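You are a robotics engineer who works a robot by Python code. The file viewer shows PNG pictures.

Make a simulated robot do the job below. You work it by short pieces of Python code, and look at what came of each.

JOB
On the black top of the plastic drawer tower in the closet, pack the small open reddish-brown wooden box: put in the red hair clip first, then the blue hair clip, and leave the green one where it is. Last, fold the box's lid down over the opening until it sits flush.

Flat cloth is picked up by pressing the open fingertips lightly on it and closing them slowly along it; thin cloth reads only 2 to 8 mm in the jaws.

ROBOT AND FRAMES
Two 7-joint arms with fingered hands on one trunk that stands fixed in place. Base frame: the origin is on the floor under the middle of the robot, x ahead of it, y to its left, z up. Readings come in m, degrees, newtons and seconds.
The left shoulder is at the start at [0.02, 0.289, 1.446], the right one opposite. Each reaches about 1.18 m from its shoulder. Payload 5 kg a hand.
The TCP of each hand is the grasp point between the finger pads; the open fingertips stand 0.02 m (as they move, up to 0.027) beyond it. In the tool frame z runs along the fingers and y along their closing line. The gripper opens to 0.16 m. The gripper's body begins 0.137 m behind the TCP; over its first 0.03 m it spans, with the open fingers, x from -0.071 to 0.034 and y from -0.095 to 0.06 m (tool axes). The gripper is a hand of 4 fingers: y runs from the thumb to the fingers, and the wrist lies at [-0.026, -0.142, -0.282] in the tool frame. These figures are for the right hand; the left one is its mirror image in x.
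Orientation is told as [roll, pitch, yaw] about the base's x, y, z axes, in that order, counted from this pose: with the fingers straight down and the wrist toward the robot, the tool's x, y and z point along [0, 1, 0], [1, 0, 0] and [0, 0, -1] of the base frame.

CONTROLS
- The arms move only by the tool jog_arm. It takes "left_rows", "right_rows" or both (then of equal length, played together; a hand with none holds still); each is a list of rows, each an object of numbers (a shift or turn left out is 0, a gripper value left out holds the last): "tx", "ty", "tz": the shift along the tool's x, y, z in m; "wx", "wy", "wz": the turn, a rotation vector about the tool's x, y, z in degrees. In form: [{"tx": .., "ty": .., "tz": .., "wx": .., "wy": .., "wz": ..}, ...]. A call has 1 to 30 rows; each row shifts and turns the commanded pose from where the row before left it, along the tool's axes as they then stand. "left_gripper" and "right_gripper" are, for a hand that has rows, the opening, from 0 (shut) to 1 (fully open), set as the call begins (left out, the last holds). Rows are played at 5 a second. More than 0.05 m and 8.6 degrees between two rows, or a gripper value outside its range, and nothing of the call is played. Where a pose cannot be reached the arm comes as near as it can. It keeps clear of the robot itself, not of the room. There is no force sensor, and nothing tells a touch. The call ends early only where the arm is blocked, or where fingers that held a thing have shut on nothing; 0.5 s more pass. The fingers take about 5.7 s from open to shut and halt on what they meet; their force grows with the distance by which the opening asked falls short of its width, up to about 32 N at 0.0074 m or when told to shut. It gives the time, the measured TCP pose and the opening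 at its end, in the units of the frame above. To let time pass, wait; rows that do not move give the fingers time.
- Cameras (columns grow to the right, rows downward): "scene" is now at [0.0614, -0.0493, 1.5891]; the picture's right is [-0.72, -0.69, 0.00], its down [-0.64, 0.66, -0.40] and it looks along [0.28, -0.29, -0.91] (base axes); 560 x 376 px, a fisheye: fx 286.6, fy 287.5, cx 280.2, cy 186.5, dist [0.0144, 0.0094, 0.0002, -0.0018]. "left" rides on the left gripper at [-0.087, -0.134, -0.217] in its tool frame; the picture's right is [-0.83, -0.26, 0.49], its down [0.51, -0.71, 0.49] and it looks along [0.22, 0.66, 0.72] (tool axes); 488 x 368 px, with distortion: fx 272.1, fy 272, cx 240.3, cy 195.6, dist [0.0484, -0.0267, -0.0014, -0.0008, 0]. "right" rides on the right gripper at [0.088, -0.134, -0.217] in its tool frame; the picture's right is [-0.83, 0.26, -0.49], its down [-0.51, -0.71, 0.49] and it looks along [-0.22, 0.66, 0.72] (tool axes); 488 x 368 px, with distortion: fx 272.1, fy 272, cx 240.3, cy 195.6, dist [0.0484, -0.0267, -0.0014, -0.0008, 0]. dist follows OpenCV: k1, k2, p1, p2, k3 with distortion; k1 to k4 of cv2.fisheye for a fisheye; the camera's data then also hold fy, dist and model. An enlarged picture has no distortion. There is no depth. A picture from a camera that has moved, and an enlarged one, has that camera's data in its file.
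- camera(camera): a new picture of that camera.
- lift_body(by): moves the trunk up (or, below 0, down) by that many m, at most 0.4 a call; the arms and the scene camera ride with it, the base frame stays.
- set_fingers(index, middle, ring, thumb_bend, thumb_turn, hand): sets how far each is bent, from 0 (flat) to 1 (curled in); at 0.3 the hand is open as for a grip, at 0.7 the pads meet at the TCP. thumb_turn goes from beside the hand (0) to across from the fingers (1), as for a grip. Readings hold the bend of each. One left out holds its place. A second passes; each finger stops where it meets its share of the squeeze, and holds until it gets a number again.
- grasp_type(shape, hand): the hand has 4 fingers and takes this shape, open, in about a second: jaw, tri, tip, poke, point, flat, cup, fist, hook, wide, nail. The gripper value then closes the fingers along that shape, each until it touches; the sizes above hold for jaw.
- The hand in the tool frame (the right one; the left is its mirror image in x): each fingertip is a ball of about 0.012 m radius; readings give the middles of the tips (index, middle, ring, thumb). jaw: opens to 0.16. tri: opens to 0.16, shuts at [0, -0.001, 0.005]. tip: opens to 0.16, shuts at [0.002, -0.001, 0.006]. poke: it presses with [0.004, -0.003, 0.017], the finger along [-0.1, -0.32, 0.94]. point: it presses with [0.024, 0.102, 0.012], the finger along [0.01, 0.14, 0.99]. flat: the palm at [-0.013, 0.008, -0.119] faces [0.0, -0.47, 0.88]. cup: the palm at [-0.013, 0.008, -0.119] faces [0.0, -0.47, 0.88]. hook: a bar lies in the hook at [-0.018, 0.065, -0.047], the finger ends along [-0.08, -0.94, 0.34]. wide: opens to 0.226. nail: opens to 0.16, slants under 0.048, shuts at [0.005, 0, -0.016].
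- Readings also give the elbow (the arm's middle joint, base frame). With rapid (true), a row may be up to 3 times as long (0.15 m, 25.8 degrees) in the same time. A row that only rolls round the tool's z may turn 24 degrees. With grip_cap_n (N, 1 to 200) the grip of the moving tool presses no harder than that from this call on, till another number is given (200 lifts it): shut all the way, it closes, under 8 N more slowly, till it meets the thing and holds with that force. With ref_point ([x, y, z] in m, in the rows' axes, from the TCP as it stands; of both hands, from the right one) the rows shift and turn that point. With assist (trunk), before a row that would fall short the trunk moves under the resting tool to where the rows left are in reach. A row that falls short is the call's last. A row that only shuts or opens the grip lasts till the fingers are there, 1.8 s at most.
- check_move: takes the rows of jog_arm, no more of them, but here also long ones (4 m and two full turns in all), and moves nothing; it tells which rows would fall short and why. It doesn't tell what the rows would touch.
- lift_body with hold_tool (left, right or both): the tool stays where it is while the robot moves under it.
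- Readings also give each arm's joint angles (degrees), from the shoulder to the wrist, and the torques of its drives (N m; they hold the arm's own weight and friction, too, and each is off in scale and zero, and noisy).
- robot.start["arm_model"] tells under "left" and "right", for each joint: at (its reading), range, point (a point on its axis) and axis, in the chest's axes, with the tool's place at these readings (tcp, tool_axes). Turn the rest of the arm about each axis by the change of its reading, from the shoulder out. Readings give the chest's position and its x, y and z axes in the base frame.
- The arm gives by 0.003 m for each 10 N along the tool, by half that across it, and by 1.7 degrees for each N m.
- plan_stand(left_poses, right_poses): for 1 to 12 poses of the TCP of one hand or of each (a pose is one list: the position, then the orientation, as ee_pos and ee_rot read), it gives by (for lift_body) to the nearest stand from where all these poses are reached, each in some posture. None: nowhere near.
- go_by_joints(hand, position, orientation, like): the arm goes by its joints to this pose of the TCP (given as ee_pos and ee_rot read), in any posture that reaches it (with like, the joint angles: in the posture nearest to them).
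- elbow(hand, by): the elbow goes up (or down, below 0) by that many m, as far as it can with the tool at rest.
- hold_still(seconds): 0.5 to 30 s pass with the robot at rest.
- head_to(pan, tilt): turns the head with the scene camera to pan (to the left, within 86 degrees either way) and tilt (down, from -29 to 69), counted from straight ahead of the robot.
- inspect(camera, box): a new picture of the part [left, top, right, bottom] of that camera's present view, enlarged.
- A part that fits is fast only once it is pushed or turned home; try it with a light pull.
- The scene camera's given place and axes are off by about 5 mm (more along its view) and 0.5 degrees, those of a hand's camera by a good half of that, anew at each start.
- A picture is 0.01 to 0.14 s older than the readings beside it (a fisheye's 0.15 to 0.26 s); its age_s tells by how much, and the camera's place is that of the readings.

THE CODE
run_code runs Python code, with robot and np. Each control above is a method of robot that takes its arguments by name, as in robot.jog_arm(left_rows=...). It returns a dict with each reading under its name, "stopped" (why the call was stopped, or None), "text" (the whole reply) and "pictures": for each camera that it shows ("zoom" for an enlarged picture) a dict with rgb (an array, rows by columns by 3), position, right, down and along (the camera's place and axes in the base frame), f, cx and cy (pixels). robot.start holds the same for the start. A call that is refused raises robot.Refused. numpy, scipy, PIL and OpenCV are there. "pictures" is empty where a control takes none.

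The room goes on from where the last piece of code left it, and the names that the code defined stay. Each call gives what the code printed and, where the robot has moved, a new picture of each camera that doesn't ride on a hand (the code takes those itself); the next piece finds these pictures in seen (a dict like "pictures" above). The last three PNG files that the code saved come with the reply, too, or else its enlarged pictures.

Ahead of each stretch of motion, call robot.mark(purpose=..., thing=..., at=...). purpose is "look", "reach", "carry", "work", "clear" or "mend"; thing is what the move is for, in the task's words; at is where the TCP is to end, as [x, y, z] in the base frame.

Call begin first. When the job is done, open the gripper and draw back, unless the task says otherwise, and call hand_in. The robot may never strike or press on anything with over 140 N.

Request:
begin()

```text
The code runs in /workdir/runs/start0.
t: 0.0
left_ee_pos: [0.592, 0.098, 1.2249]
left_ee_rot: [0.1, 0.1, 0.0]
left_gripper_width: 0.1593
left_shape: jaw
left_bend: [0.3, 0.3, 0.3, 0.3, 0.97]
left_fingertips: [[-0.0112, 0.0921, 0.0048], [0.0185, 0.0922, 0.005], [0.0482, 0.0927, -0.0002], [0.0003, -0.0927, 0.0033]]
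left_joint angles: [161.1, -16.0, 14.6, 125.8, 45.0, 4.8, -23.6]
left_joint torques: [29.17, 15.08, -4.56, -15.01, 0.09, 3.0, 0.09]
left_elbow: [0.1939, 0.1598, 1.839]
right_ee_pos: [0.5756, -0.5554, 1.2431]
right_ee_rot: [0.1, 0.1, 0.0]
right_gripper_width: 0.1599
right_shape: jaw
right_bend: [0.3, 0.3, 0.3, 0.3, 0.97]
right_fingertips: [[0.0107, 0.0912, 0.005], [-0.0191, 0.0918, 0.0066], [-0.048, 0.0935, 0.0001], [-0.0001, -0.0925, 0.0032]]
right_joint angles: [170.4, 33.7, -21.8, 117.9, -34.9, -8.3, -4.6]
right_joint torques: [29.61, -24.9, 11.48, -13.3, 0.36, 3.71, 0.05]
right_elbow: [0.1131, -0.5492, 1.8001]
trunk travel left (down, up): [-0.447, 0.243]
chest position: [0.0092, -0.0045, 1.445]
chest axes: [[1.0, 0.0002, -0.0056], [-0.0002, 1.0, 0.0033], [0.0056, -0.0033, 1.0]]
head pan, tilt: [-46.0, 65.8]
at 0 s; pictures: scene
```

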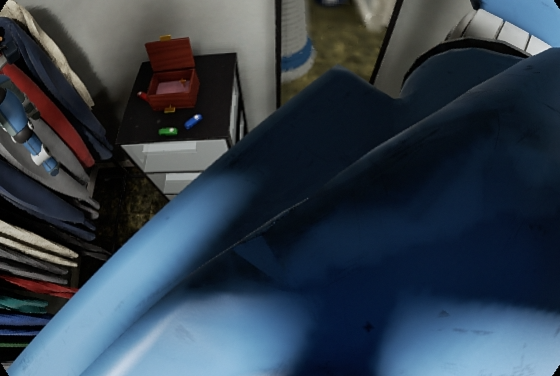

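```python
from PIL import Image
import cv2, json
print({k:v for k,v in robot.start.items() if k not in ('pictures','text')})
def sv(p,name,s=1):
    im=Image.fromarray(p['rgb'])
    if s!=1: im=im.resize((int(im.width*s),int(im.height*s)),Image.LANCZOS)
    im.save(name)
r=robot.inspect(camera='scene',box=[110,25,250,165])
z=r['pictures']['zoom']; print({k:v for k,v in z.items() if k!='rgb'}, z['rgb'].shape)
sv(z,'z.png')
z0=z
for c in ('left','right'):
    r=robot.camera(camera=c); p=r['pictures'][c]; print({k:v for k,v in p.items() if k!='rgb'}); sv(p,c+'.png',2)
```

```text
{'stopped': None, 't': 0.0, 'left_ee_pos': [0.592, 0.098, 1.2249], 'left_ee_rot': [0.1, 0.1, 0.0], 'left_gripper_width': 0.1593, 'left_shape': 'jaw', 'left_bend': [0.3, 0.3, 0.3, 0.3, 0.97], 'left_fingertips': [[-0.0112, 0.0921, 0.0048], [0.0185, 0.0922, 0.005], [0.0482, 0.0927, -0.0002], [0.0003, -0.0927, 0.0033]], 'left_joint angles': [161.1, -16.0, 14.6, 125.8, 45.0, 4.8, -23.6], 'left_joint torques': [29.17, 15.08, -4.56, -15.01, 0.09, 3.0, 0.09], 'left_elbow': [0.1939, 0.1598, 1.839], 'right_ee_pos': [0.5756, -0.5554, 1.2431], 'right_ee_rot': [0.1, 0.1, 0.0], 'right_gripper_width': 0.1599, 'right_shape': 'jaw', 'right_bend': [0.3, 0.3, 0.3, 0.3, 0.97], 'right_fingertips': [[0.0107, 0.0912, 0.005], [-0.0191, 0.0918, 0.0066], [-0.048, 0.0935, 0.0001], [-0.0001, -0.0925, 0.0032]], 'right_joint angles': [170.4, 33.7, -21.8, 117.9, -34.9, -8.3, -4.6], 'right_joint torques': [29.61, -24.9, 11.48, -13.3, 0.36, 3.71, 0.05], 'right_elbow': [0.1131, -0.5492, 1.8001], 'trunk travel left (down, up)': [-0.447, 0.243], 'chest position': [0.0092, -0.0045, 1.445], 'chest axes': [[1.0, 0.0002, -0.0056], [-0.0002, 1.0, 0.0033], [0.0056, -0.0033, 1.0]], 'head pan, tilt': [-46.0, 65.8], 'arm_model': {'left': {'at':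 [161.07, -15.99, 14.59, 125.76, 45.02, 4.79, -23.62], 'range': [[-66.0, 170.0], [-23.0, 147.0], [-147.0, 147.0], [2.0, 144.0], [-164.0, 164.0], [-115.0, 115.0], [-172.0, 172.0]], 'point': [[0.0118, 0.213, 0.0003], [0.0119, 0.2939, 0.0], [0.053, 0.2573, 0.1224], [0.18, 0.1636, 0.3949], [0.279, 0.1459, 0.3025], [0.4326, 0.1352, 0.0678], [0.4661, 0.1349, 0.0242]], 'axis': [[0.0, -1.0, 0.0033], [-0.9478, 0.0011, 0.319], [-0.3067, 0.2725, -0.912], [0.3238, 0.9309, 0.1692], [-0.5471, 0.0384, 0.8362], [0.3171, -0.915, 0.2494], [-0.6099, 0.0047, 0.7925]], 'slides': [False, False, False, False, False, False, False], 'tcp': [0.5779, 0.1071, -0.2125], 'tool_axes': [[0.0005, 1.0, -0.0055], [0.9999, -0.0005, 0.0102], [0.0102, -0.0055, -0.9999]]}, 'right': {'at': [170.43, 33.72, -21.8, 117.92, -34.92, -8.32, -4.64], 'range': [[-66.0, 170.0], [-23.0, 147.0], [-147.0, 147.0], [2.0, 144.0], [-164.0, 164.0], [-115.0, 115.0], [-172.0, 172.0]], 'point': [[0.0118, -0.2034, 0.0017], [0.0118, -0.2843, 0.0019], [0.0298, -0.3584, 0.1123], [0.1022, -0.5421, 0.3577], [0.2155, -0.5661, 0.2852], [0.417, -0.5704, 0.0899], [0.4505, -0.5706, 0.0463]], 'axis': [[0.0, -1.0, 0.0033], [0.987, -0.0006, -0.1607], [0.1337, -0.5525, 0.8227], [0.4495, 0.7737, 0.4465], [0.7179, -0.0154, -0.696], [-0.0642, -0.997, -0.0442], [0.6101, -0.0041, -0.7923]], 'slides': [False, False, False, False, False, False, False], 'tcp': [0.5623, -0.5454, -0.1907], 'tool_axes': [[0.0002, 1.0, -0.0051], [0.9999, -0.0001, 0.0104], [0.0104, -0.0051, -0.9999]]}}}
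{'position': array([ 0.0614, -0.0493,  1.5891]), 'right': array([-0.7195, -0.6945,  0.0018]), 'down': array([-0.6356,  0.6574, -0.4048]), 'along': array([ 0.28  , -0.2923, -0.9144]), 'f': 858.5, 'cx': 650.7, 'cy': 619.8, 'age_s': 0.203} (560, 560, 3)
{'position': array([0.4563, 0.011 , 1.444 ]), 'right': array([-0.2584, -0.8341, -0.4875]), 'down': array([-0.7109,  0.5059, -0.4887]), 'along': array([ 0.6541,  0.2203, -0.7236]), 'f': 272.1, 'cx': 240.3, 'cy': 195.6, 'fy': 272.0, 'dist': array([ 0.0484, -0.0267, -0.0014, -0.0008,  0.    ]), 'model': 'radial', 'age_s': 0.037}
{'position': array([ 0.4435, -0.467 ,  1.4603]), 'right': array([ 0.2584, -0.8348,  0.4863]), 'down': array([-0.709 , -0.5058, -0.4914]), 'along': array([ 0.6561, -0.2179, -0.7226]), 'f': 272.1, 'cx': 240.3, 'cy': 195.6, 'fy': 272.0, 'dist': array([ 0.0484, -0.0267, -0.0014, -0.0008,  0.    ]), 'model': 'radial', 'age_s': 0.036}
at 0 s; pictures: z.png, left.png, right.png
```

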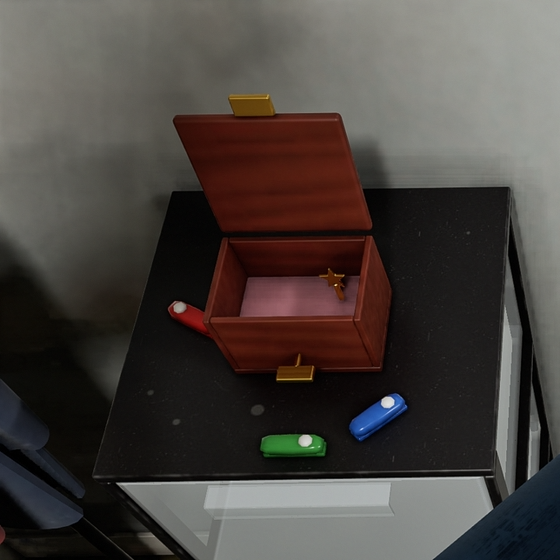

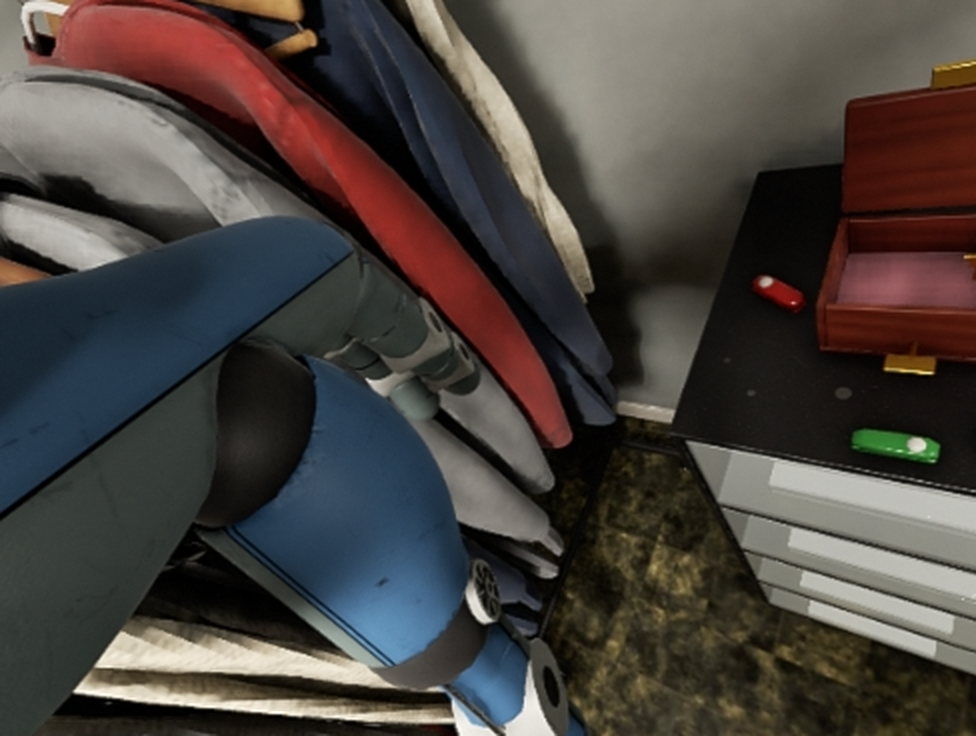

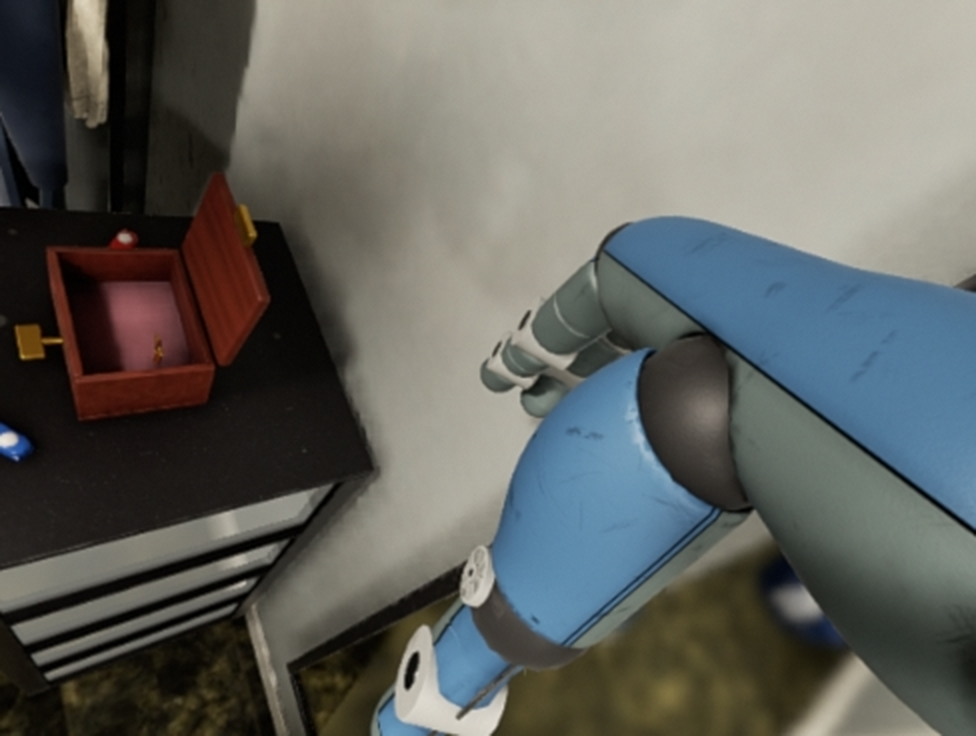

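```python
def zoom(cam,box,name,s=1):
    r=robot.inspect(camera=cam,box=box); z=r['pictures']['zoom']; sv(z,name,s); print(name,z['rgb'].shape,z['f'],z['cx'],z['cy']); return z
zs=zoom('scene',[125,30,225,145],'zs.png',2)
zl=zoom('left',[328,20,488,250],'zl.png',2)
zr=zoom('right',[0,70,200,250],'zr.png',2)
```

```text
zs.png (560, 560, 3) 1064.9 740.6 716.3
zl.png (372, 488, 3) 447.6 73.7 283.2
zr.png (372, 488, 3) 567.7 525.3 259.0
at 0 s; pictures: zs.png, zl.png, zr.png
```

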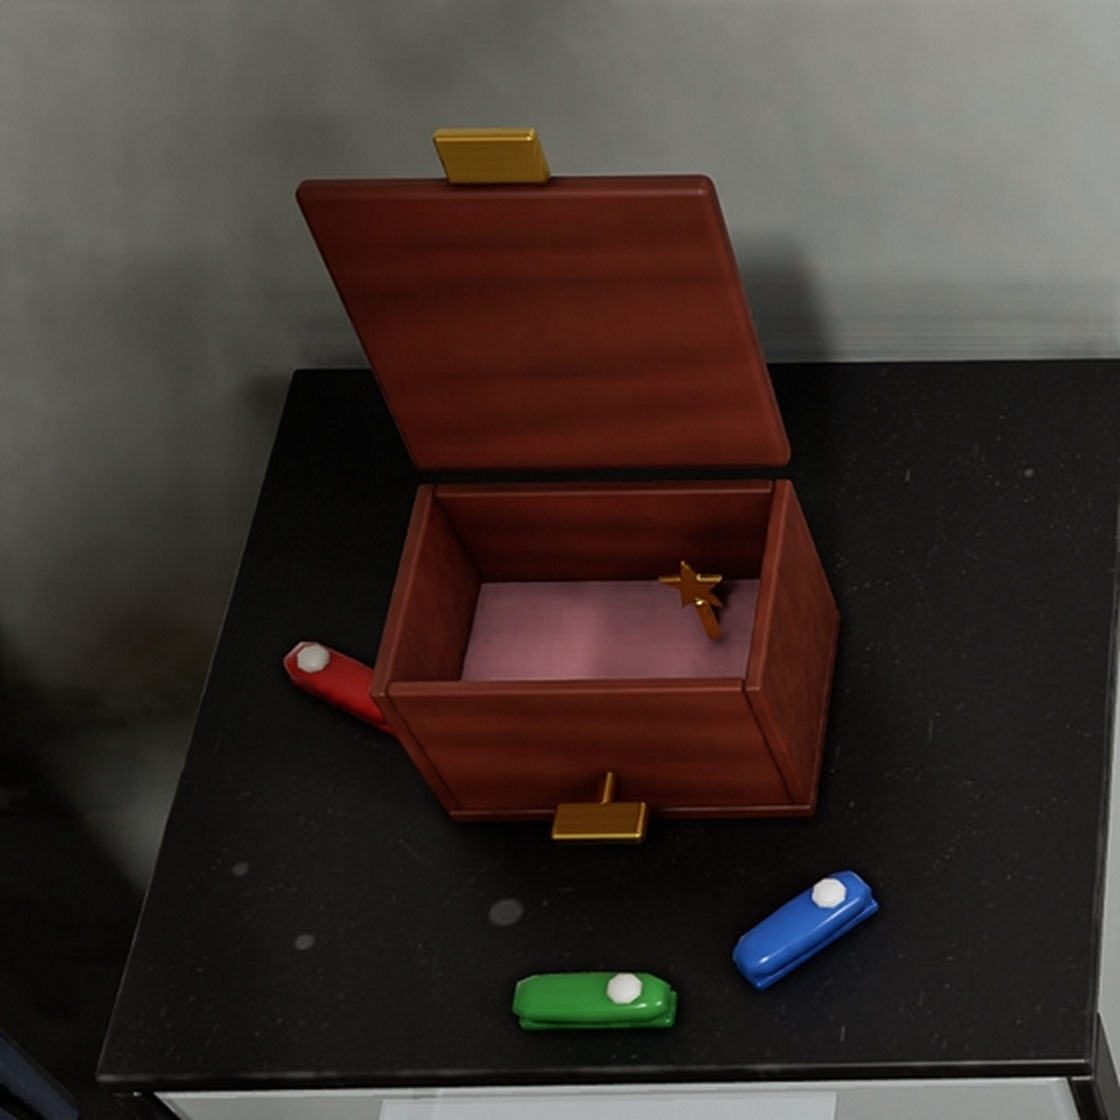

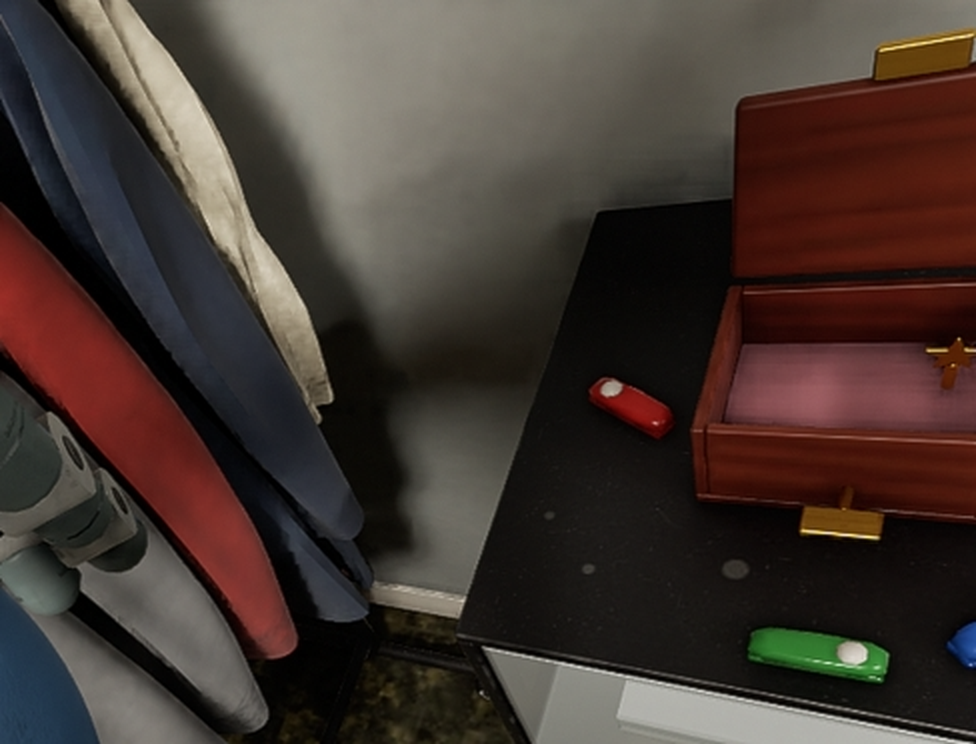

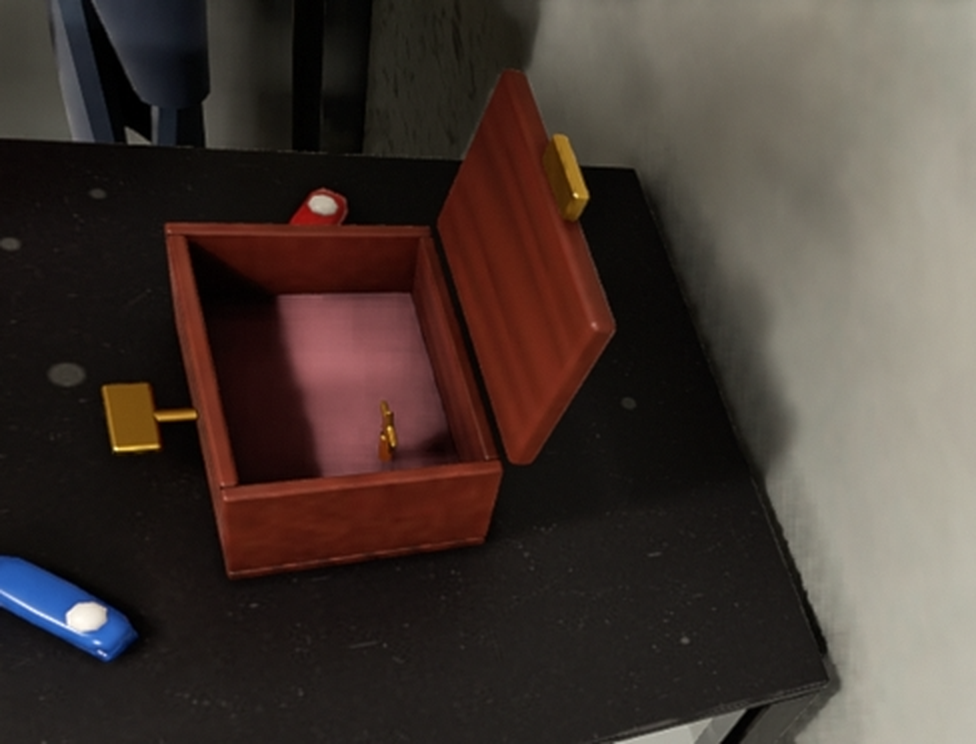

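```python
np.set_printoptions(precision=4,suppress=True)
def ray(p,uv,s=1):
    u=(uv[0]+.5)/s-.5; v=(uv[1]+.5)/s-.5
    if 'dist' in p and p.get('dist') is not None:
        K=np.array([[p['f'],0,p['cx']],[0,p['fy'],p['cy']],[0,0,1]])
        pt=np.array([[[u,v]]],float)
        if p['model']=='radial': x,y=cv2.undistortPoints(pt,K,np.array(p['dist']))[0,0]
        else: x,y=cv2.fisheye.undistortPoints(pt,K,np.array(p['dist']))[0,0]
    else: x=(u-p['cx'])/p['f']; y=(v-p['cy'])/p['f']
    d=np.array(p['along'])+x*np.array(p['right'])+y*np.array(p['down'])
    return np.array(p['position']),d/np.linalg.norm(d)
def tri(rs):
    A=np.zeros((3,3));b=np.zeros(3)
    for o,d in rs:
        M=np.eye(3)-np.outer(d,d);A+=M;b+=M@o
    x=np.linalg.solve(A,b)
    return x,[round(float(np.linalg.norm(np.cross(x-o,d))),4) for o,d in rs]
def onz(r,z):
    o,d=r; return o+d*(z-o[2])/d[2]
def proj(p,X,s=1):
    v=np.array(X)-p['position']; x=v@p['right']/(v@p['along']); y=v@p['down']/(v@p['along'])
    return np.array([(p['cx']+p['f']*x+.5)*s-.5,(p['cy']+p['f']*y+.5)*s-.5])
L={ # scene, left, right
'spotbig':((505,912),(735,569),(66,374)),
'spot1':((240,869),(549,515),(98,193)),
'spot2':((304,942),(588,569),(9,244)),
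'spot4':((1029,472),None,(629,403)),
'topBL':((295,370),(598,212),(634,169)),
'topFL':((99,1078),(458,635),None),
'redpearl':((313,657),(611,388),(322,204)),
'greenpearl':((624,988),(852,652),None),
'bluepearl':((828,891),None,(87,616)),
'rimFL':((372,692),(692,430),(166,225)),
'rimBL':((420,485),(729,286),(430,227)),
'rimBR':((792,480),None,(501,464)),
'rimFR':((760,688),None,(222,496)),
'botFR':((815,815),None,(228,578)),
'botFL':((452,820),(697,500),None),
'botBR':((840,615),None,(486,543)),
'lidTL':((299,183),(738,99),(510,70)),
'lidTR':((711,177),None,(607,327)),
'lidBR':((790,462),None,(518,463)),
'lidBL':((417,467),(733,277),(438,222)),
'tabTL':((435,131),(877,42),(560,136)),
'tabTR':((535,130),(973,33),(582,199)),
'star':((692,586),(955,358),(388,425)),
'starbase':((714,636),(947,387),(385,458)),
'keyFL':((553,838),(800,534),(103,386)),
'keyFR':((643,838),(881,538),(113,451)),
}
P={}
for k,v in L.items():
    rs=[ray(p,uv,2) for p,uv in zip((zs,zl,zr),v) if uv]
    x,e=tri(rs);P[k]=x
    s=''
    if all(v): s=tri(rs[1:])
    print(k,x,e,s)
```

```text
spotbig [ 0.7178 -0.1644  0.8869] [0.0017, 0.0038, 0.0022] (array([ 0.7182, -0.1638,  0.8845]), [0.0029, 0.0029])
spot1 [ 0.8146 -0.1022  0.8853] [0.0018, 0.0035, 0.0018] (array([ 0.8153, -0.1016,  0.8828]), [0.0025, 0.0025])
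spot2 [ 0.7645 -0.0998  0.8856] [0.0018, 0.0037, 0.002] (array([ 0.7651, -0.099 ,  0.8828]), [0.0027, 0.0027])
spot4 [ 0.7135 -0.4093  1.0037] [0.0565, 0.0565] 
topBL [ 1.0411 -0.2788  0.8854] [0.0028, 0.0028, 0.0007] (array([ 1.042 , -0.279 ,  0.8826]), [0.0013, 0.0013])
topFL [ 0.7569 -0.008   0.8972] [0.0013, 0.0013] 
redpearl [ 0.8675 -0.1829  0.9037] [0.002, 0.0031, 0.0011] (array([ 0.8682, -0.1825,  0.9012]), [0.0019, 0.0019])
greenpearl [ 0.6342 -0.1701  0.9107] [0.0018, 0.0018] 
bluepearl [ 0.62   -0.2566  0.9054] [0.0006, 0.0006] 
rimFL [ 0.7698 -0.1774  0.9601] [0.0022, 0.0032, 0.0011] (array([ 0.7704, -0.1768,  0.9575]), [0.0019, 0.0019])
rimBL [ 0.8469 -0.2528  0.96  ] [0.0021, 0.0027, 0.0008] (array([ 0.8473, -0.2527,  0.9578]), [0.0016, 0.0016])
rimBR [ 0.741  -0.3563  0.9655] [0.0015, 0.0015] 
rimFR [ 0.6663 -0.281   0.9636] [0.0012, 0.0012] 
botFR [ 0.6656 -0.2813  0.8917] [0.0009, 0.0009] 
botFL [ 0.7612 -0.1734  0.8982] [0.0022, 0.0022] 
botBR [ 0.7427 -0.3579  0.8907] [0.0001, 0.0001] 
lidTL [ 0.8622 -0.2715  1.0706] [0.0025, 0.0014, 0.0014] (array([ 0.8627, -0.2713,  1.0686]), [0.0002, 0.0002])
lidTR [ 0.7587 -0.3763  1.0733] [0.0005, 0.0005] 
lidBR [ 0.7462 -0.3614  0.967 ] [0.0003, 0.0003] 
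lidBL [ 0.8477 -0.2557  0.9657] [0.0027, 0.0035, 0.001] (array([ 0.8482, -0.2557,  0.9629]), [0.002, 0.002])
tabTL [ 0.826  -0.3137  1.087 ] [0.0021, 0.0011, 0.0012] (array([ 0.8261, -0.3138,  1.0854]), [0.0, 0.0])
tabTR [ 0.8013 -0.338   1.0857] [0.0032, 0.003, 0.0006] (array([ 0.8017, -0.3379,  1.0831]), [0.0011, 0.0011])
star [ 0.7407 -0.3009  0.9455] [0.0023, 0.005, 0.0028] (array([ 0.7411, -0.3007,  0.9427]), [0.0037, 0.0037])
starbase [ 0.741  -0.3015  0.9184] [0.0022, 0.0038, 0.0018] (array([ 0.7413, -0.3016,  0.9157]), [0.0026, 0.0026])
keyFL [ 0.7062 -0.1934  0.916 ] [0.0021, 0.0048, 0.0029] (array([ 0.7066, -0.1928,  0.9131]), [0.0037, 0.0037])
keyFR [ 0.6812 -0.2183  0.9172] [0.0009, 0.0032, 0.0025] (array([ 0.6813, -0.218 ,  0.9161]), [0.0028, 0.0028])
at 0 s; pictures: none, as the robot has not moved
```

```python
zl_red=zoom('left',[360,120,430,175],'a.png',2)
zl_gr=zoom('left',[418,195,482,245],'b.png',2)
zs_bl=zoom('scene',[152,98,208,148],'c.png',2)
```

```text
a.png (372, 488, 3) 1856.5 -797.4 509.7
b.png (372, 488, 3) 2056.2 -1314.3 3.0
c.png (560, 560, 3) 2089.0 1066.1 778.7
at 0 s; pictures: a.png, b.png, c.png
```

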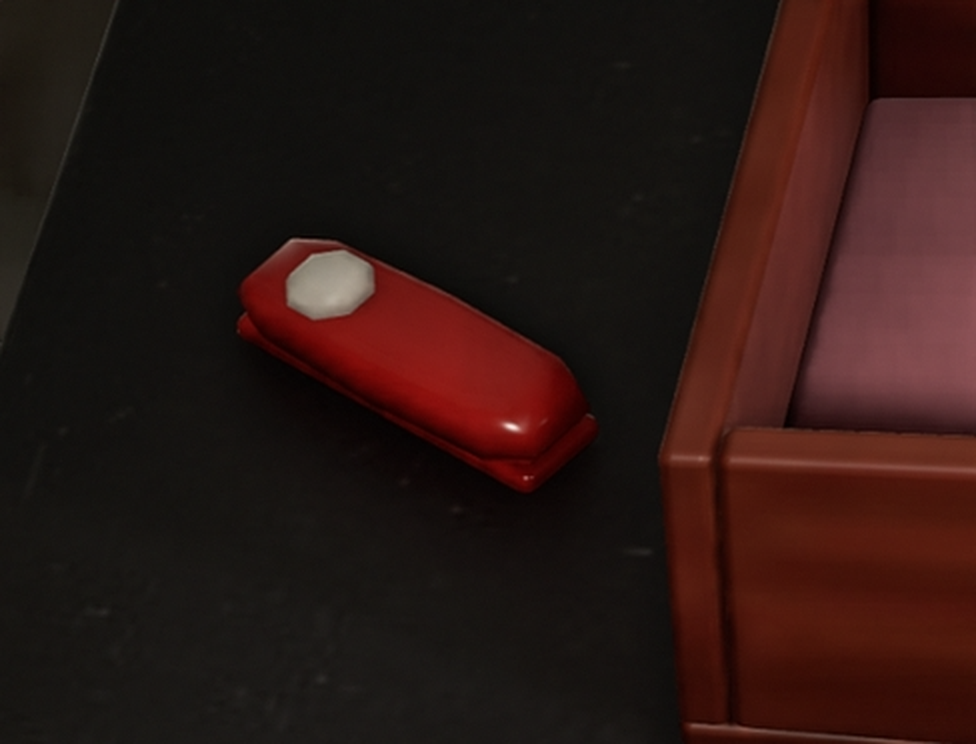

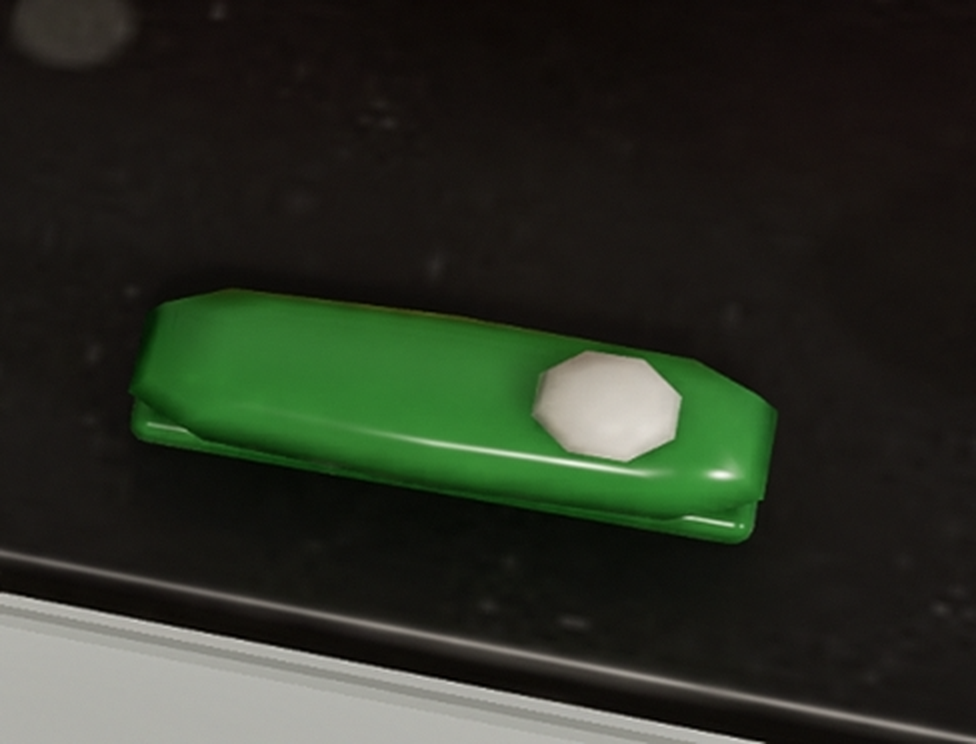

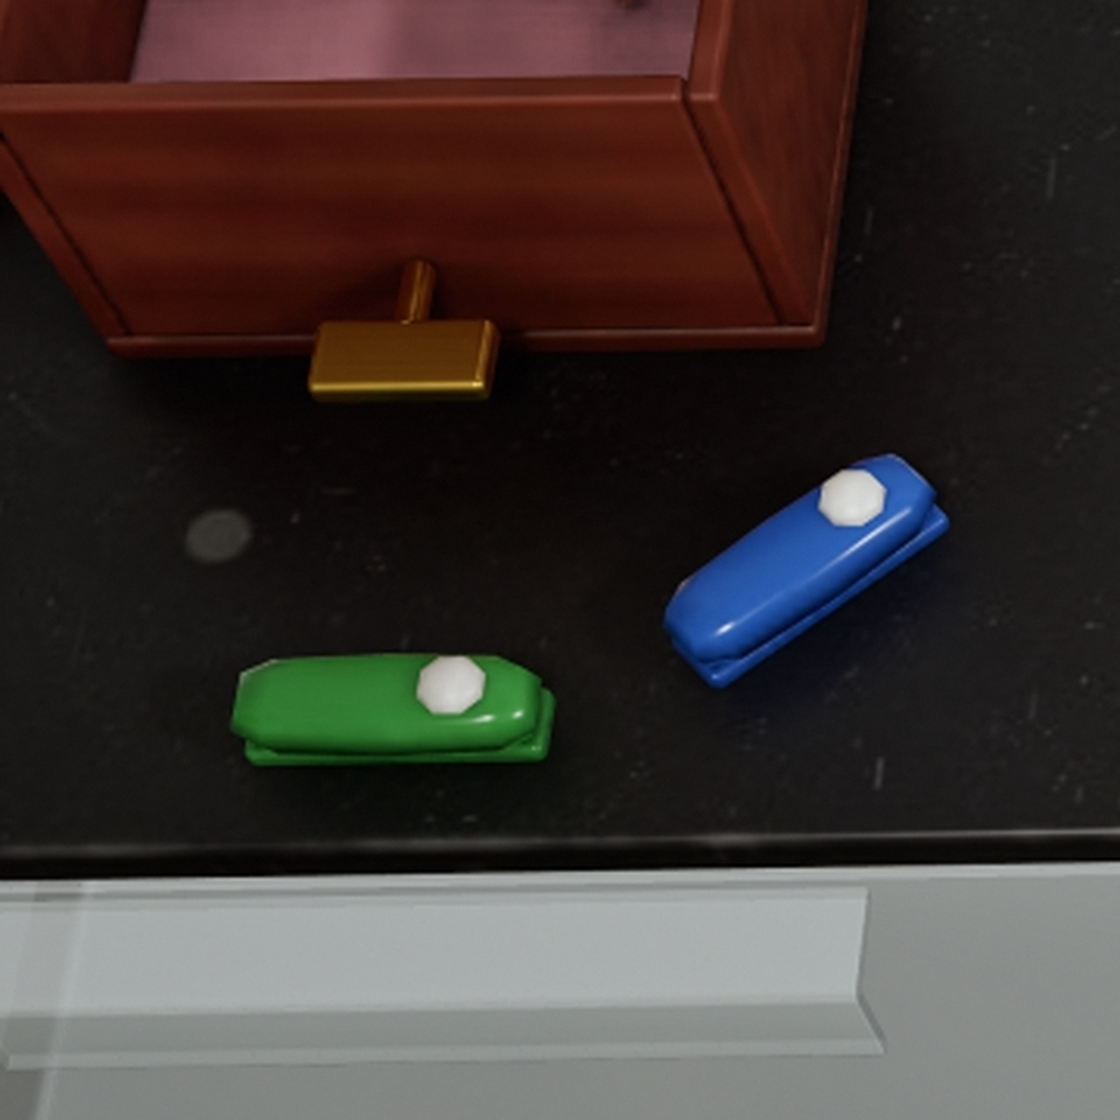

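```python
from scipy.optimize import least_squares
from scipy.spatial.transform import Rotation as Rot
def corr(p,c):
    q=dict(p); B=np.array([p['right'],p['down'],p['along']]).T
    U,_,Vt=np.linalg.svd(B);B=U@Vt
    B2=B@Rot.from_rotvec(c[3:]).as_matrix()
    q['position']=np.array(p['position'])+B@c[:3]; q['right'],q['down'],q['along']=B2.T
    return q
L.pop('spot4',None)
OBS=[]
for k,v in L.items():
    sg=1.0 if ('spot' in k or 'pearl' in k) else 2.5
    for cam,p,uv in zip(('scene','left','right'),(zs,zl,zr),v):
        if uv: OBS.append((k,cam,p,uv,2,sg))
def bundle():
    names=sorted({o[0] for o in OBS}); cams=['scene','left','right']
    x0=np.concatenate([np.zeros(18)]+[tri([ray(o[2],o[3],o[4]) for o in OBS if o[0]==n])[0] for n in names])
    def res(x):
        C={c:x[6*i:6*i+6] for i,c in enumerate(cams)}; X={n:x[18+3*i:21+3*i] for i,n in enumerate(names)}
        r=[C['scene']/np.array([.003,.003,.006,.005,.005,.005]),C['left']/np.array([.0018,.0018,.003,.003,.003,.003]),C['right']/np.array([.0018,.0018,.003,.003,.003,.003])]
        for n,c,p,uv,s,sg in OBS: r.append((proj(corr(p,C[c]),X[n],s)-uv)/sg)
        for grp,sg in ((['spotbig','spot1','spot2','topBL','topFL'],.001),(['redpearl','greenpearl','bluepearl'],.0007),(['rimFL','rimFR','rimBL','rimBR'],.001)):
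            zz=np.array([X[g][2] for g in grp]); r.append((zz-zz.mean())/sg)
        return np.concatenate(r)
    s=least_squares(res,x0,x_scale=0.003,loss='soft_l1'); x=s.x
    return {c:x[6*i:6*i+6] for i,c in enumerate(cams)},{n:x[18+3*i:21+3*i] for i,n in enumerate(names)},s
C,X,s=bundle(); print(s.cost,len(s.fun)); print(C)
for k in X: print(k,X[k])
ZT=np.mean([X[k][2] for k in ('spotbig','spot1','spot2')]); print(ZT)
q=corr(zl_red,C['left'])
for uv in [(238,325),(527,484),(597,425)]: print('red base',onz(ray(q,uv,2),ZT+.003))
q=corr(zs_bl,C['scene'])
for uv in [(718,682),(947,518),(248,755),(546,752),(555,695)]: print('blue/green base',onz(ray(q,uv,2),ZT+.003))
q=corr(zl_gr,C['left'])
for uv in [(132,428),(750,530)]: print('green base',onz(ray(q,uv,2),ZT+.003))
```

```text
12.693116729992873 160
{'scene': array([-0.0013,  0.0013,  0.003 , -0.0022, -0.0012,  0.001 ]), 'left': array([ 0.0001, -0.0007,  0.0019,  0.0014, -0.0011, -0.0001]), 'right': array([ 0.0002,  0.0005, -0.0059,  0.0002, -0.0012, -0.0023])}
bluepearl [ 0.6169 -0.2534  0.9049]
botBR [ 0.7418 -0.3551  0.8875]
botFL [ 0.7665 -0.1735  0.8911]
botFR [ 0.663  -0.2782  0.8904]
greenpearl [ 0.6378 -0.1698  0.9047]
keyFL [ 0.7047 -0.1911  0.9168]
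keyFR [ 0.6796 -0.2158  0.9174]
lidBL [ 0.8463 -0.2531  0.9662]
lidBR [ 0.7455 -0.3586  0.9636]
lidTL [ 0.8601 -0.2689  1.071 ]
lidTR [ 0.7588 -0.3736  1.0699]
redpearl [ 0.8652 -0.1805  0.9048]
rimBL [ 0.8447 -0.2501  0.961 ]
rimBR [ 0.7401 -0.3538  0.9614]
rimFL [ 0.7675 -0.175   0.9614]
rimFR [ 0.664  -0.2778  0.9616]
spot1 [ 0.8118 -0.1001  0.8873]
spot2 [ 0.7619 -0.0977  0.8875]
spotbig [ 0.716  -0.1619  0.8878]
star [ 0.7401 -0.2986  0.9452]
starbase [ 0.7403 -0.2991  0.9179]
tabTL [ 0.8248 -0.311   1.0866]
tabTR [ 0.8009 -0.3353  1.0851]
topBL [ 1.0382 -0.2759  0.8872]
topFL [ 0.7644 -0.0066  0.8875]
0.887544325344448
red base [ 0.8771 -0.1701  0.8905]
red base [ 0.8206 -0.1843  0.8905]
red base [ 0.8238 -0.1981  0.8905]
blue/green base [ 0.6117 -0.21    0.8905]
blue/green base [ 0.61   -0.2676  0.8905]
blue/green base [ 0.665  -0.1343  0.8905]
blue/green base [ 0.623  -0.1758  0.8905]
blue/green base [ 0.6326 -0.1854  0.8905]
green base [ 0.6638 -0.1333  0.8905]
green base [ 0.6227 -0.1754  0.8905]
at 0 s; pictures: none, as the robot has not moved
```

```python
robot.mark(purpose='look',thing='wooden box and hair clips',at=[0.592,0.098,1.225])
r=robot.head_to(pan=-5,tilt=36); print(r['text'])
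p=robot.camera(camera='scene')['pictures']['scene']; sv(p,'s.png',2); s1=p
print({k:v for k,v in p.items() if k!='rgb'})
```

```text
t: 1.5
left_ee_pos: [0.592, 0.098, 1.2246]
left_ee_rot: [0.1, 0.1, 0.0]
left_gripper_width: 0.1593
left_shape: jaw
left_bend: [0.3, 0.3, 0.3, 0.3, 0.97]
left_fingertips: [[-0.0112, 0.0921, 0.0048], [0.0185, 0.0922, 0.005], [0.0482, 0.0927, -0.0002], [0.0003, -0.0927, 0.0033]]
left_joint angles: [161.1, -16.1, 14.5, 125.7, 45.1, 4.7, -23.6]
left_joint torques: [29.13, 14.67, -5.14, -15.4, 0.14, 3.01, -0.02]
left_elbow: [0.1874, 0.1565, 1.8387]
right_ee_pos: [0.5755, -0.5555, 1.243]
right_ee_rot: [0.2, 0.1, 0.0]
right_gripper_width: 0.1599
right_shape: jaw
right_bend: [0.3, 0.3, 0.3, 0.3, 0.97]
right_fingertips: [[0.0107, 0.0912, 0.005], [-0.0191, 0.0918, 0.0066], [-0.048, 0.0935, 0.0001], [-0.0001, -0.0925, 0.0032]]
right_joint angles: [170.4, 33.8, -21.8, 117.8, -34.9, -8.5, -4.7]
right_joint torques: [28.99, -25.33, 12.6, -13.36, 0.33, 3.71, 0.4]
right_elbow: [0.1122, -0.5485, 1.7979]
trunk travel left (down, up): [-0.447, 0.243]
chest position: [0.0091, -0.0045, 1.445]
chest axes: [[1.0, 0.0, -0.0056], [0.0, 1.0, 0.0033], [0.0056, -0.0033, 1.0]]
head pan, tilt: [-5.0, 36.0]
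{'position': array([ 0.1091, -0.0133,  1.6292]), 'right': array([-0.0879, -0.9961, -0.0028]), 'down': array([-0.5906,  0.0544, -0.8051]), 'along': array([ 0.8022, -0.0691, -0.5931]), 'f': 286.6, 'cx': 280.2, 'cy': 186.5, 'fy': 287.5, 'dist': array([ 0.0144,  0.0094,  0.0002, -0.0018]), 'model': 'fisheye', 'age_s': 0.188}
at 1 s; pictures: scene, s.png
```

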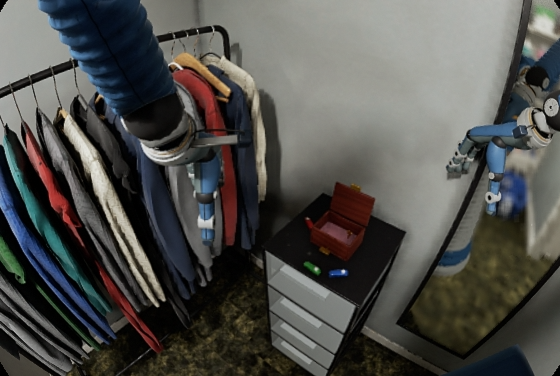

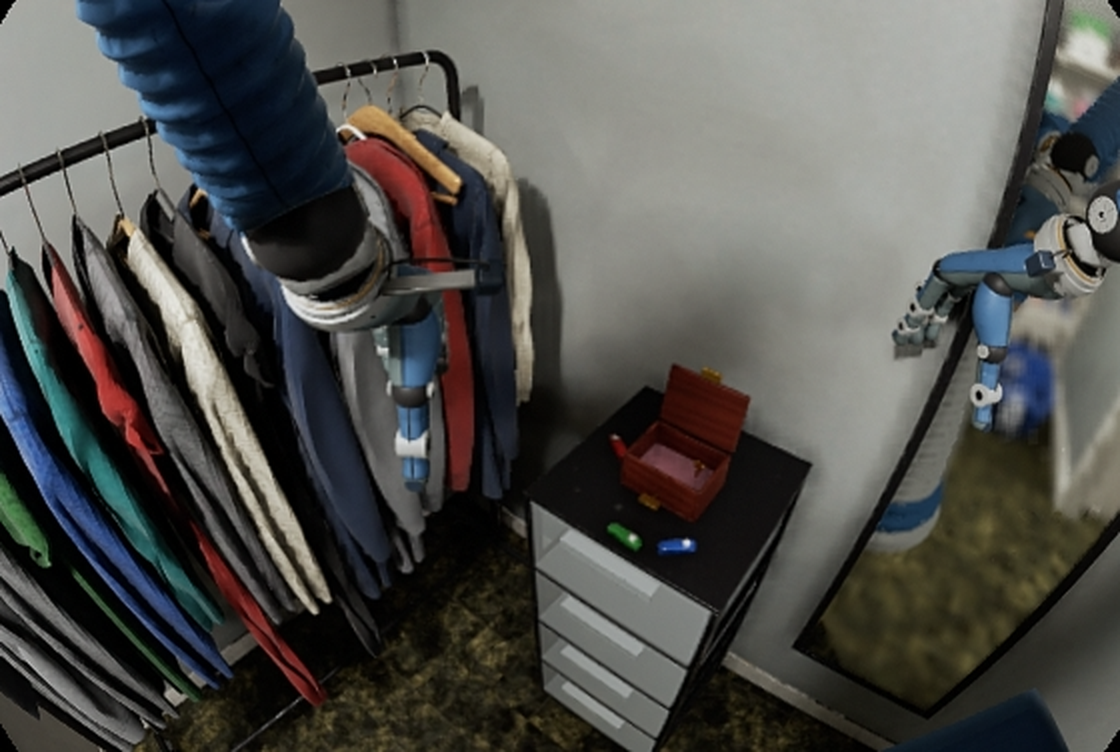

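```python
pl=robot.camera(camera='left')['pictures']['left']
for n,a,b in [('redsleeve',(460,488),(556,445)),('cream',(526,400),(586,293)),('blue',(492,497),(598,424)),('grey',(433,510),(542,490)),('hangerend',(452,200),(310,38))]:
    print(n,tri([ray(s1,a,2),ray(pl,b,2)]))
R0=np.array([[0,1,0],[1,0,0],[0,0,-1.]]).T
def Rm(rpy): return Rot.from_euler('xyz',rpy,degrees=True).as_matrix()@R0
def rpy(R): return Rot.from_matrix(R@R0.T).as_euler('xyz',degrees=True)
print(robot.plan_stand(left_poses=[[0.856,-0.183,0.89,0,0,-76],[0.856,-0.183,1.05,0,0,-76],[0.77,-0.25,0.93,0,0,-45],[0.6176,-0.2387,0.89,0,0,-2],[0.85,-0.35,1.08,0,0,-45]]))
zh=zoom('scene',[435,85,560,225],'a.png',2)
zs2=zoom('scene',[290,175,390,285],'b.png',2)
```

```text
redsleeve (array([0.8771, 0.1254, 0.7982]), [0.0053, 0.0053])
cream (array([ 0.974 , -0.0154,  0.9295]), [0.0045, 0.0045])
blue (array([0.946 , 0.0703, 0.688 ]), [0.0041, 0.0041])
grey (array([0.8323, 0.1748, 0.7863]), [0.0022, 0.0022])
hangerend (array([1.0511, 0.0896, 1.3115]), [0.0012, 0.0012])
{'stopped': None, 'text': 'by: None', 'by': None, 'pictures': {}}
a.png (560, 560, 3) 612.3 -366.8 387.2
b.png (560, 560, 3) 1344.9 -24.8 56.3
at 1 s; pictures: scene, a.png, b.png
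```

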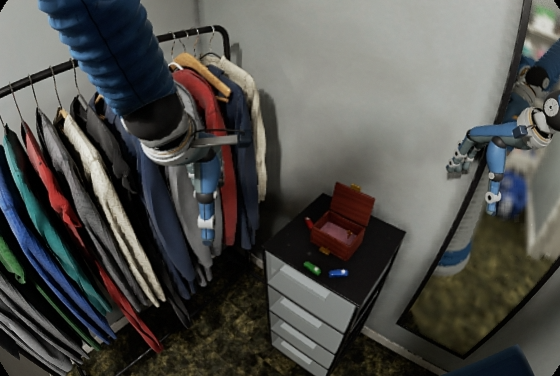

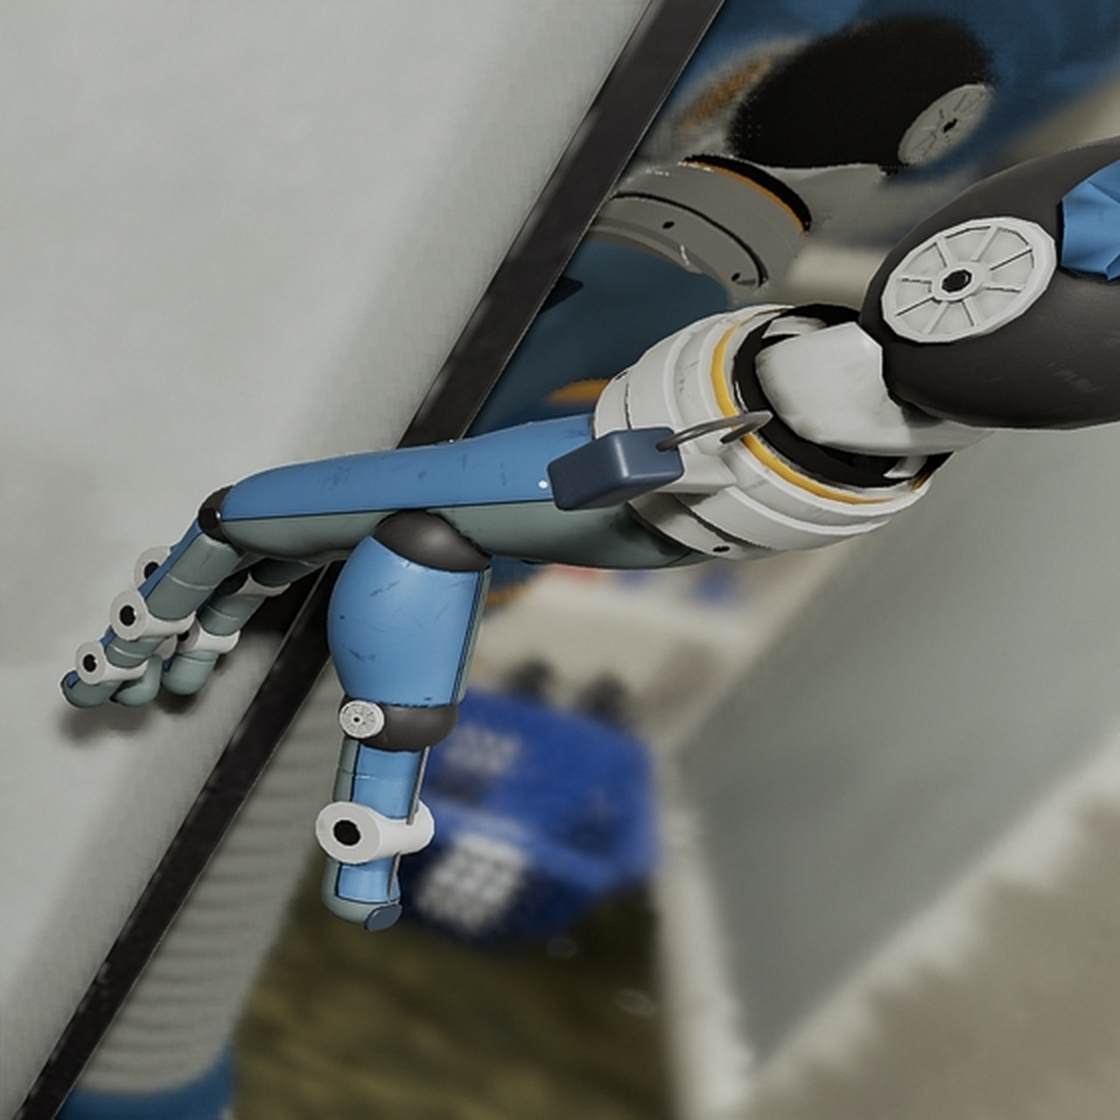

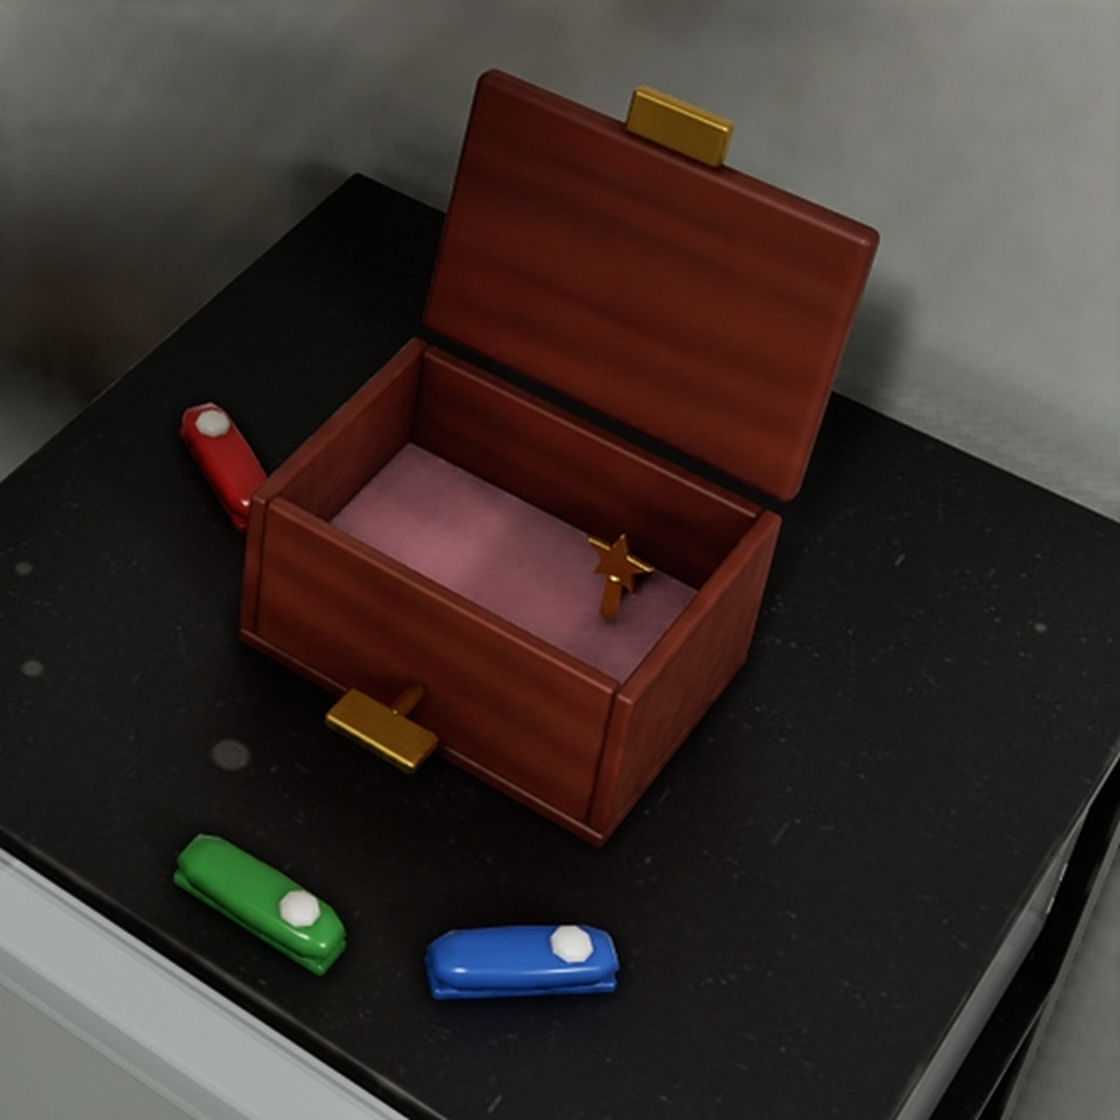

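```python
AM=robot.start['arm_model']
CH=np.array(robot.start['chest position']); CA=np.array(robot.start['chest axes']).T
def fk(h,q,dz=0):
    m=AM[h]; R=np.eye(3); t=np.zeros(3); pts=[]
    for i in range(7):
        p=np.array(m['point'][i]); a=np.array(m['axis'][i]); a=a/np.linalg.norm(a)
        pts.append(R@p+t)
        Ri=Rot.from_rotvec(a*np.radians(q[i]-m['at'][i])).as_matrix()
        t=t+R@(p-Ri@p); R=R@Ri
    tcp=R@np.array(m['tcp'])+t; Rt=R@np.array(m['tool_axes']).T
    f=lambda x: CA@x+CH+[0,0,dz]
    return f(tcp),CA@Rt,[f(x) for x in pts]
for h in ('left','right'):
    q=list(AM[h]['at'])
    for e in (2,10,20,30,45,60):
        q[3]=e; _,_,pts=fk(h,q); print(h,e,round(np.linalg.norm(pts[5]-pts[1]),3),end=' | ')
    print(pts[1])
def wrist(h,p,R): return np.array(p)+R@np.array([-0.026 if h=='right' else 0.026,-0.142,-0.282])
for h in ('left','right'):
  for ps in [[0.856,-0.183,0.89,0,0,-76],[0.856,-0.183,0.89,0,0,-55],[0.856,-0.183,0.89,0,-12,-76],[0.856,-0.183,0.89,0,-20,-76],[0.77,-0.25,0.93,0,0,-45],[0.6176,-0.2387,0.89,0,0,-2],[0.815,-0.325,1.08,0,0,-45]]:
    r=robot.plan_stand(**{h+'_poses':[ps]}); print(h,ps,r['by'],wrist(h,ps[:3],Rm(ps[3:])))
```

```text
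left 2 0.861 | left 10 0.863 | left 20 0.859 | left 30 0.849 | left 45 0.821 | left 60 0.78 | [0.021  0.2894 1.4459]
right 2 0.861 | right 10 0.863 | right 20 0.859 | right 30 0.849 | right 45 0.821 | right 60 0.78 | [ 0.0211 -0.2888  1.4459]
left [0.856, -0.183, 0.89, 0, 0, -76] None [ 0.8469 -0.0389  1.172 ]
left [0.856, -0.183, 0.89, 0, 0, -55] None [ 0.7959 -0.0518  1.172 ]
left [0.856, -0.183, 0.89, 0, -12, -76] None [0.8334 0.015  1.1363]
left [0.856, -0.183, 0.89, 0, -20, -76] None [0.8256 0.0463 1.1064]
left [0.77, -0.25, 0.93, 0, 0, -45] -0.2 [ 0.688  -0.1312  1.212 ]
left [0.6176, -0.2387, 0.89, 0, 0, -2] -0.1 [ 0.4766 -0.2078  1.172 ]
left [0.815, -0.325, 1.08, 0, 0, -45] None [ 0.733  -0.2062  1.362 ]
right [0.856, -0.183, 0.89, 0, 0, -76] -0.2 [ 0.7964 -0.0515  1.172 ]
right [0.856, -0.183, 0.89, 0, 0, -55] -0.2 [ 0.7533 -0.0816  1.172 ]
right [0.856, -0.183, 0.89, 0, -12, -76] -0.3 [0.783  0.0024 1.1363]
right [0.856, -0.183, 0.89, 0, -20, -76] None [0.7752 0.0338 1.1064]
right [0.77, -0.25, 0.93, 0, 0, -45] 0.0 [ 0.6512 -0.168   1.212 ]
right [0.6176, -0.2387, 0.89, 0, 0, -2] 0.0 [ 0.4748 -0.2597  1.172 ]
right [0.815, -0.325, 1.08, 0, 0, -45] 0.0 [ 0.6962 -0.243   1.362 ]
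at 1 s; pictures: scene
```

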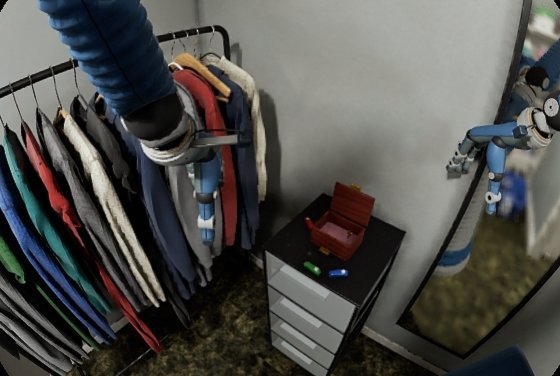

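```python
robot.mark(purpose='reach',thing='red hair clip',at=[0.853,-0.184,0.9])
r=robot.grasp_type(shape='nail',hand='right'); last=r
def show(r):
    for k in ('t','stopped','right_ee_pos','right_ee_rot','right_gripper_width','right_bend','right_fingertips','right_joint angles','right_joint torques','right_elbow','chest position'): print(k,r.get(k))
show(r)
zh_open=zoom('scene',[435,105,535,225],'a.png',2); r_open=r
pr_open=robot.camera(camera='right')['pictures']['right']; sv(pr_open,'b.png',2)
```

```text
t 2.4
stopped None
right_ee_pos [0.5753, -0.5554, 1.2433]
right_ee_rot [0.1, 0.1, -0.1]
right_gripper_width 0.1519
right_bend [0.3, 0.9, 0.94, 0.3, 0.97]
right_fingertips [[-0.0005, 0.0907, 0.0034], [-0.0164, -0.0045, -0.0667], [-0.0448, -0.0108, -0.0831], [-0.0001, -0.0925, 0.0032]]
right_joint angles [170.4, 33.7, -21.8, 117.9, -34.9, -8.3, -4.6]
right_joint torques [28.0, -24.42, 12.19, -14.0, 0.26, 3.51, 0.16]
right_elbow [0.1152, -0.5455, 1.8029]
chest position [0.0089, -0.0044, 1.445]
a.png (560, 560, 3) 868.1 -518.7 372.9
at 4 s; pictures: scene, a.png, b.png
```

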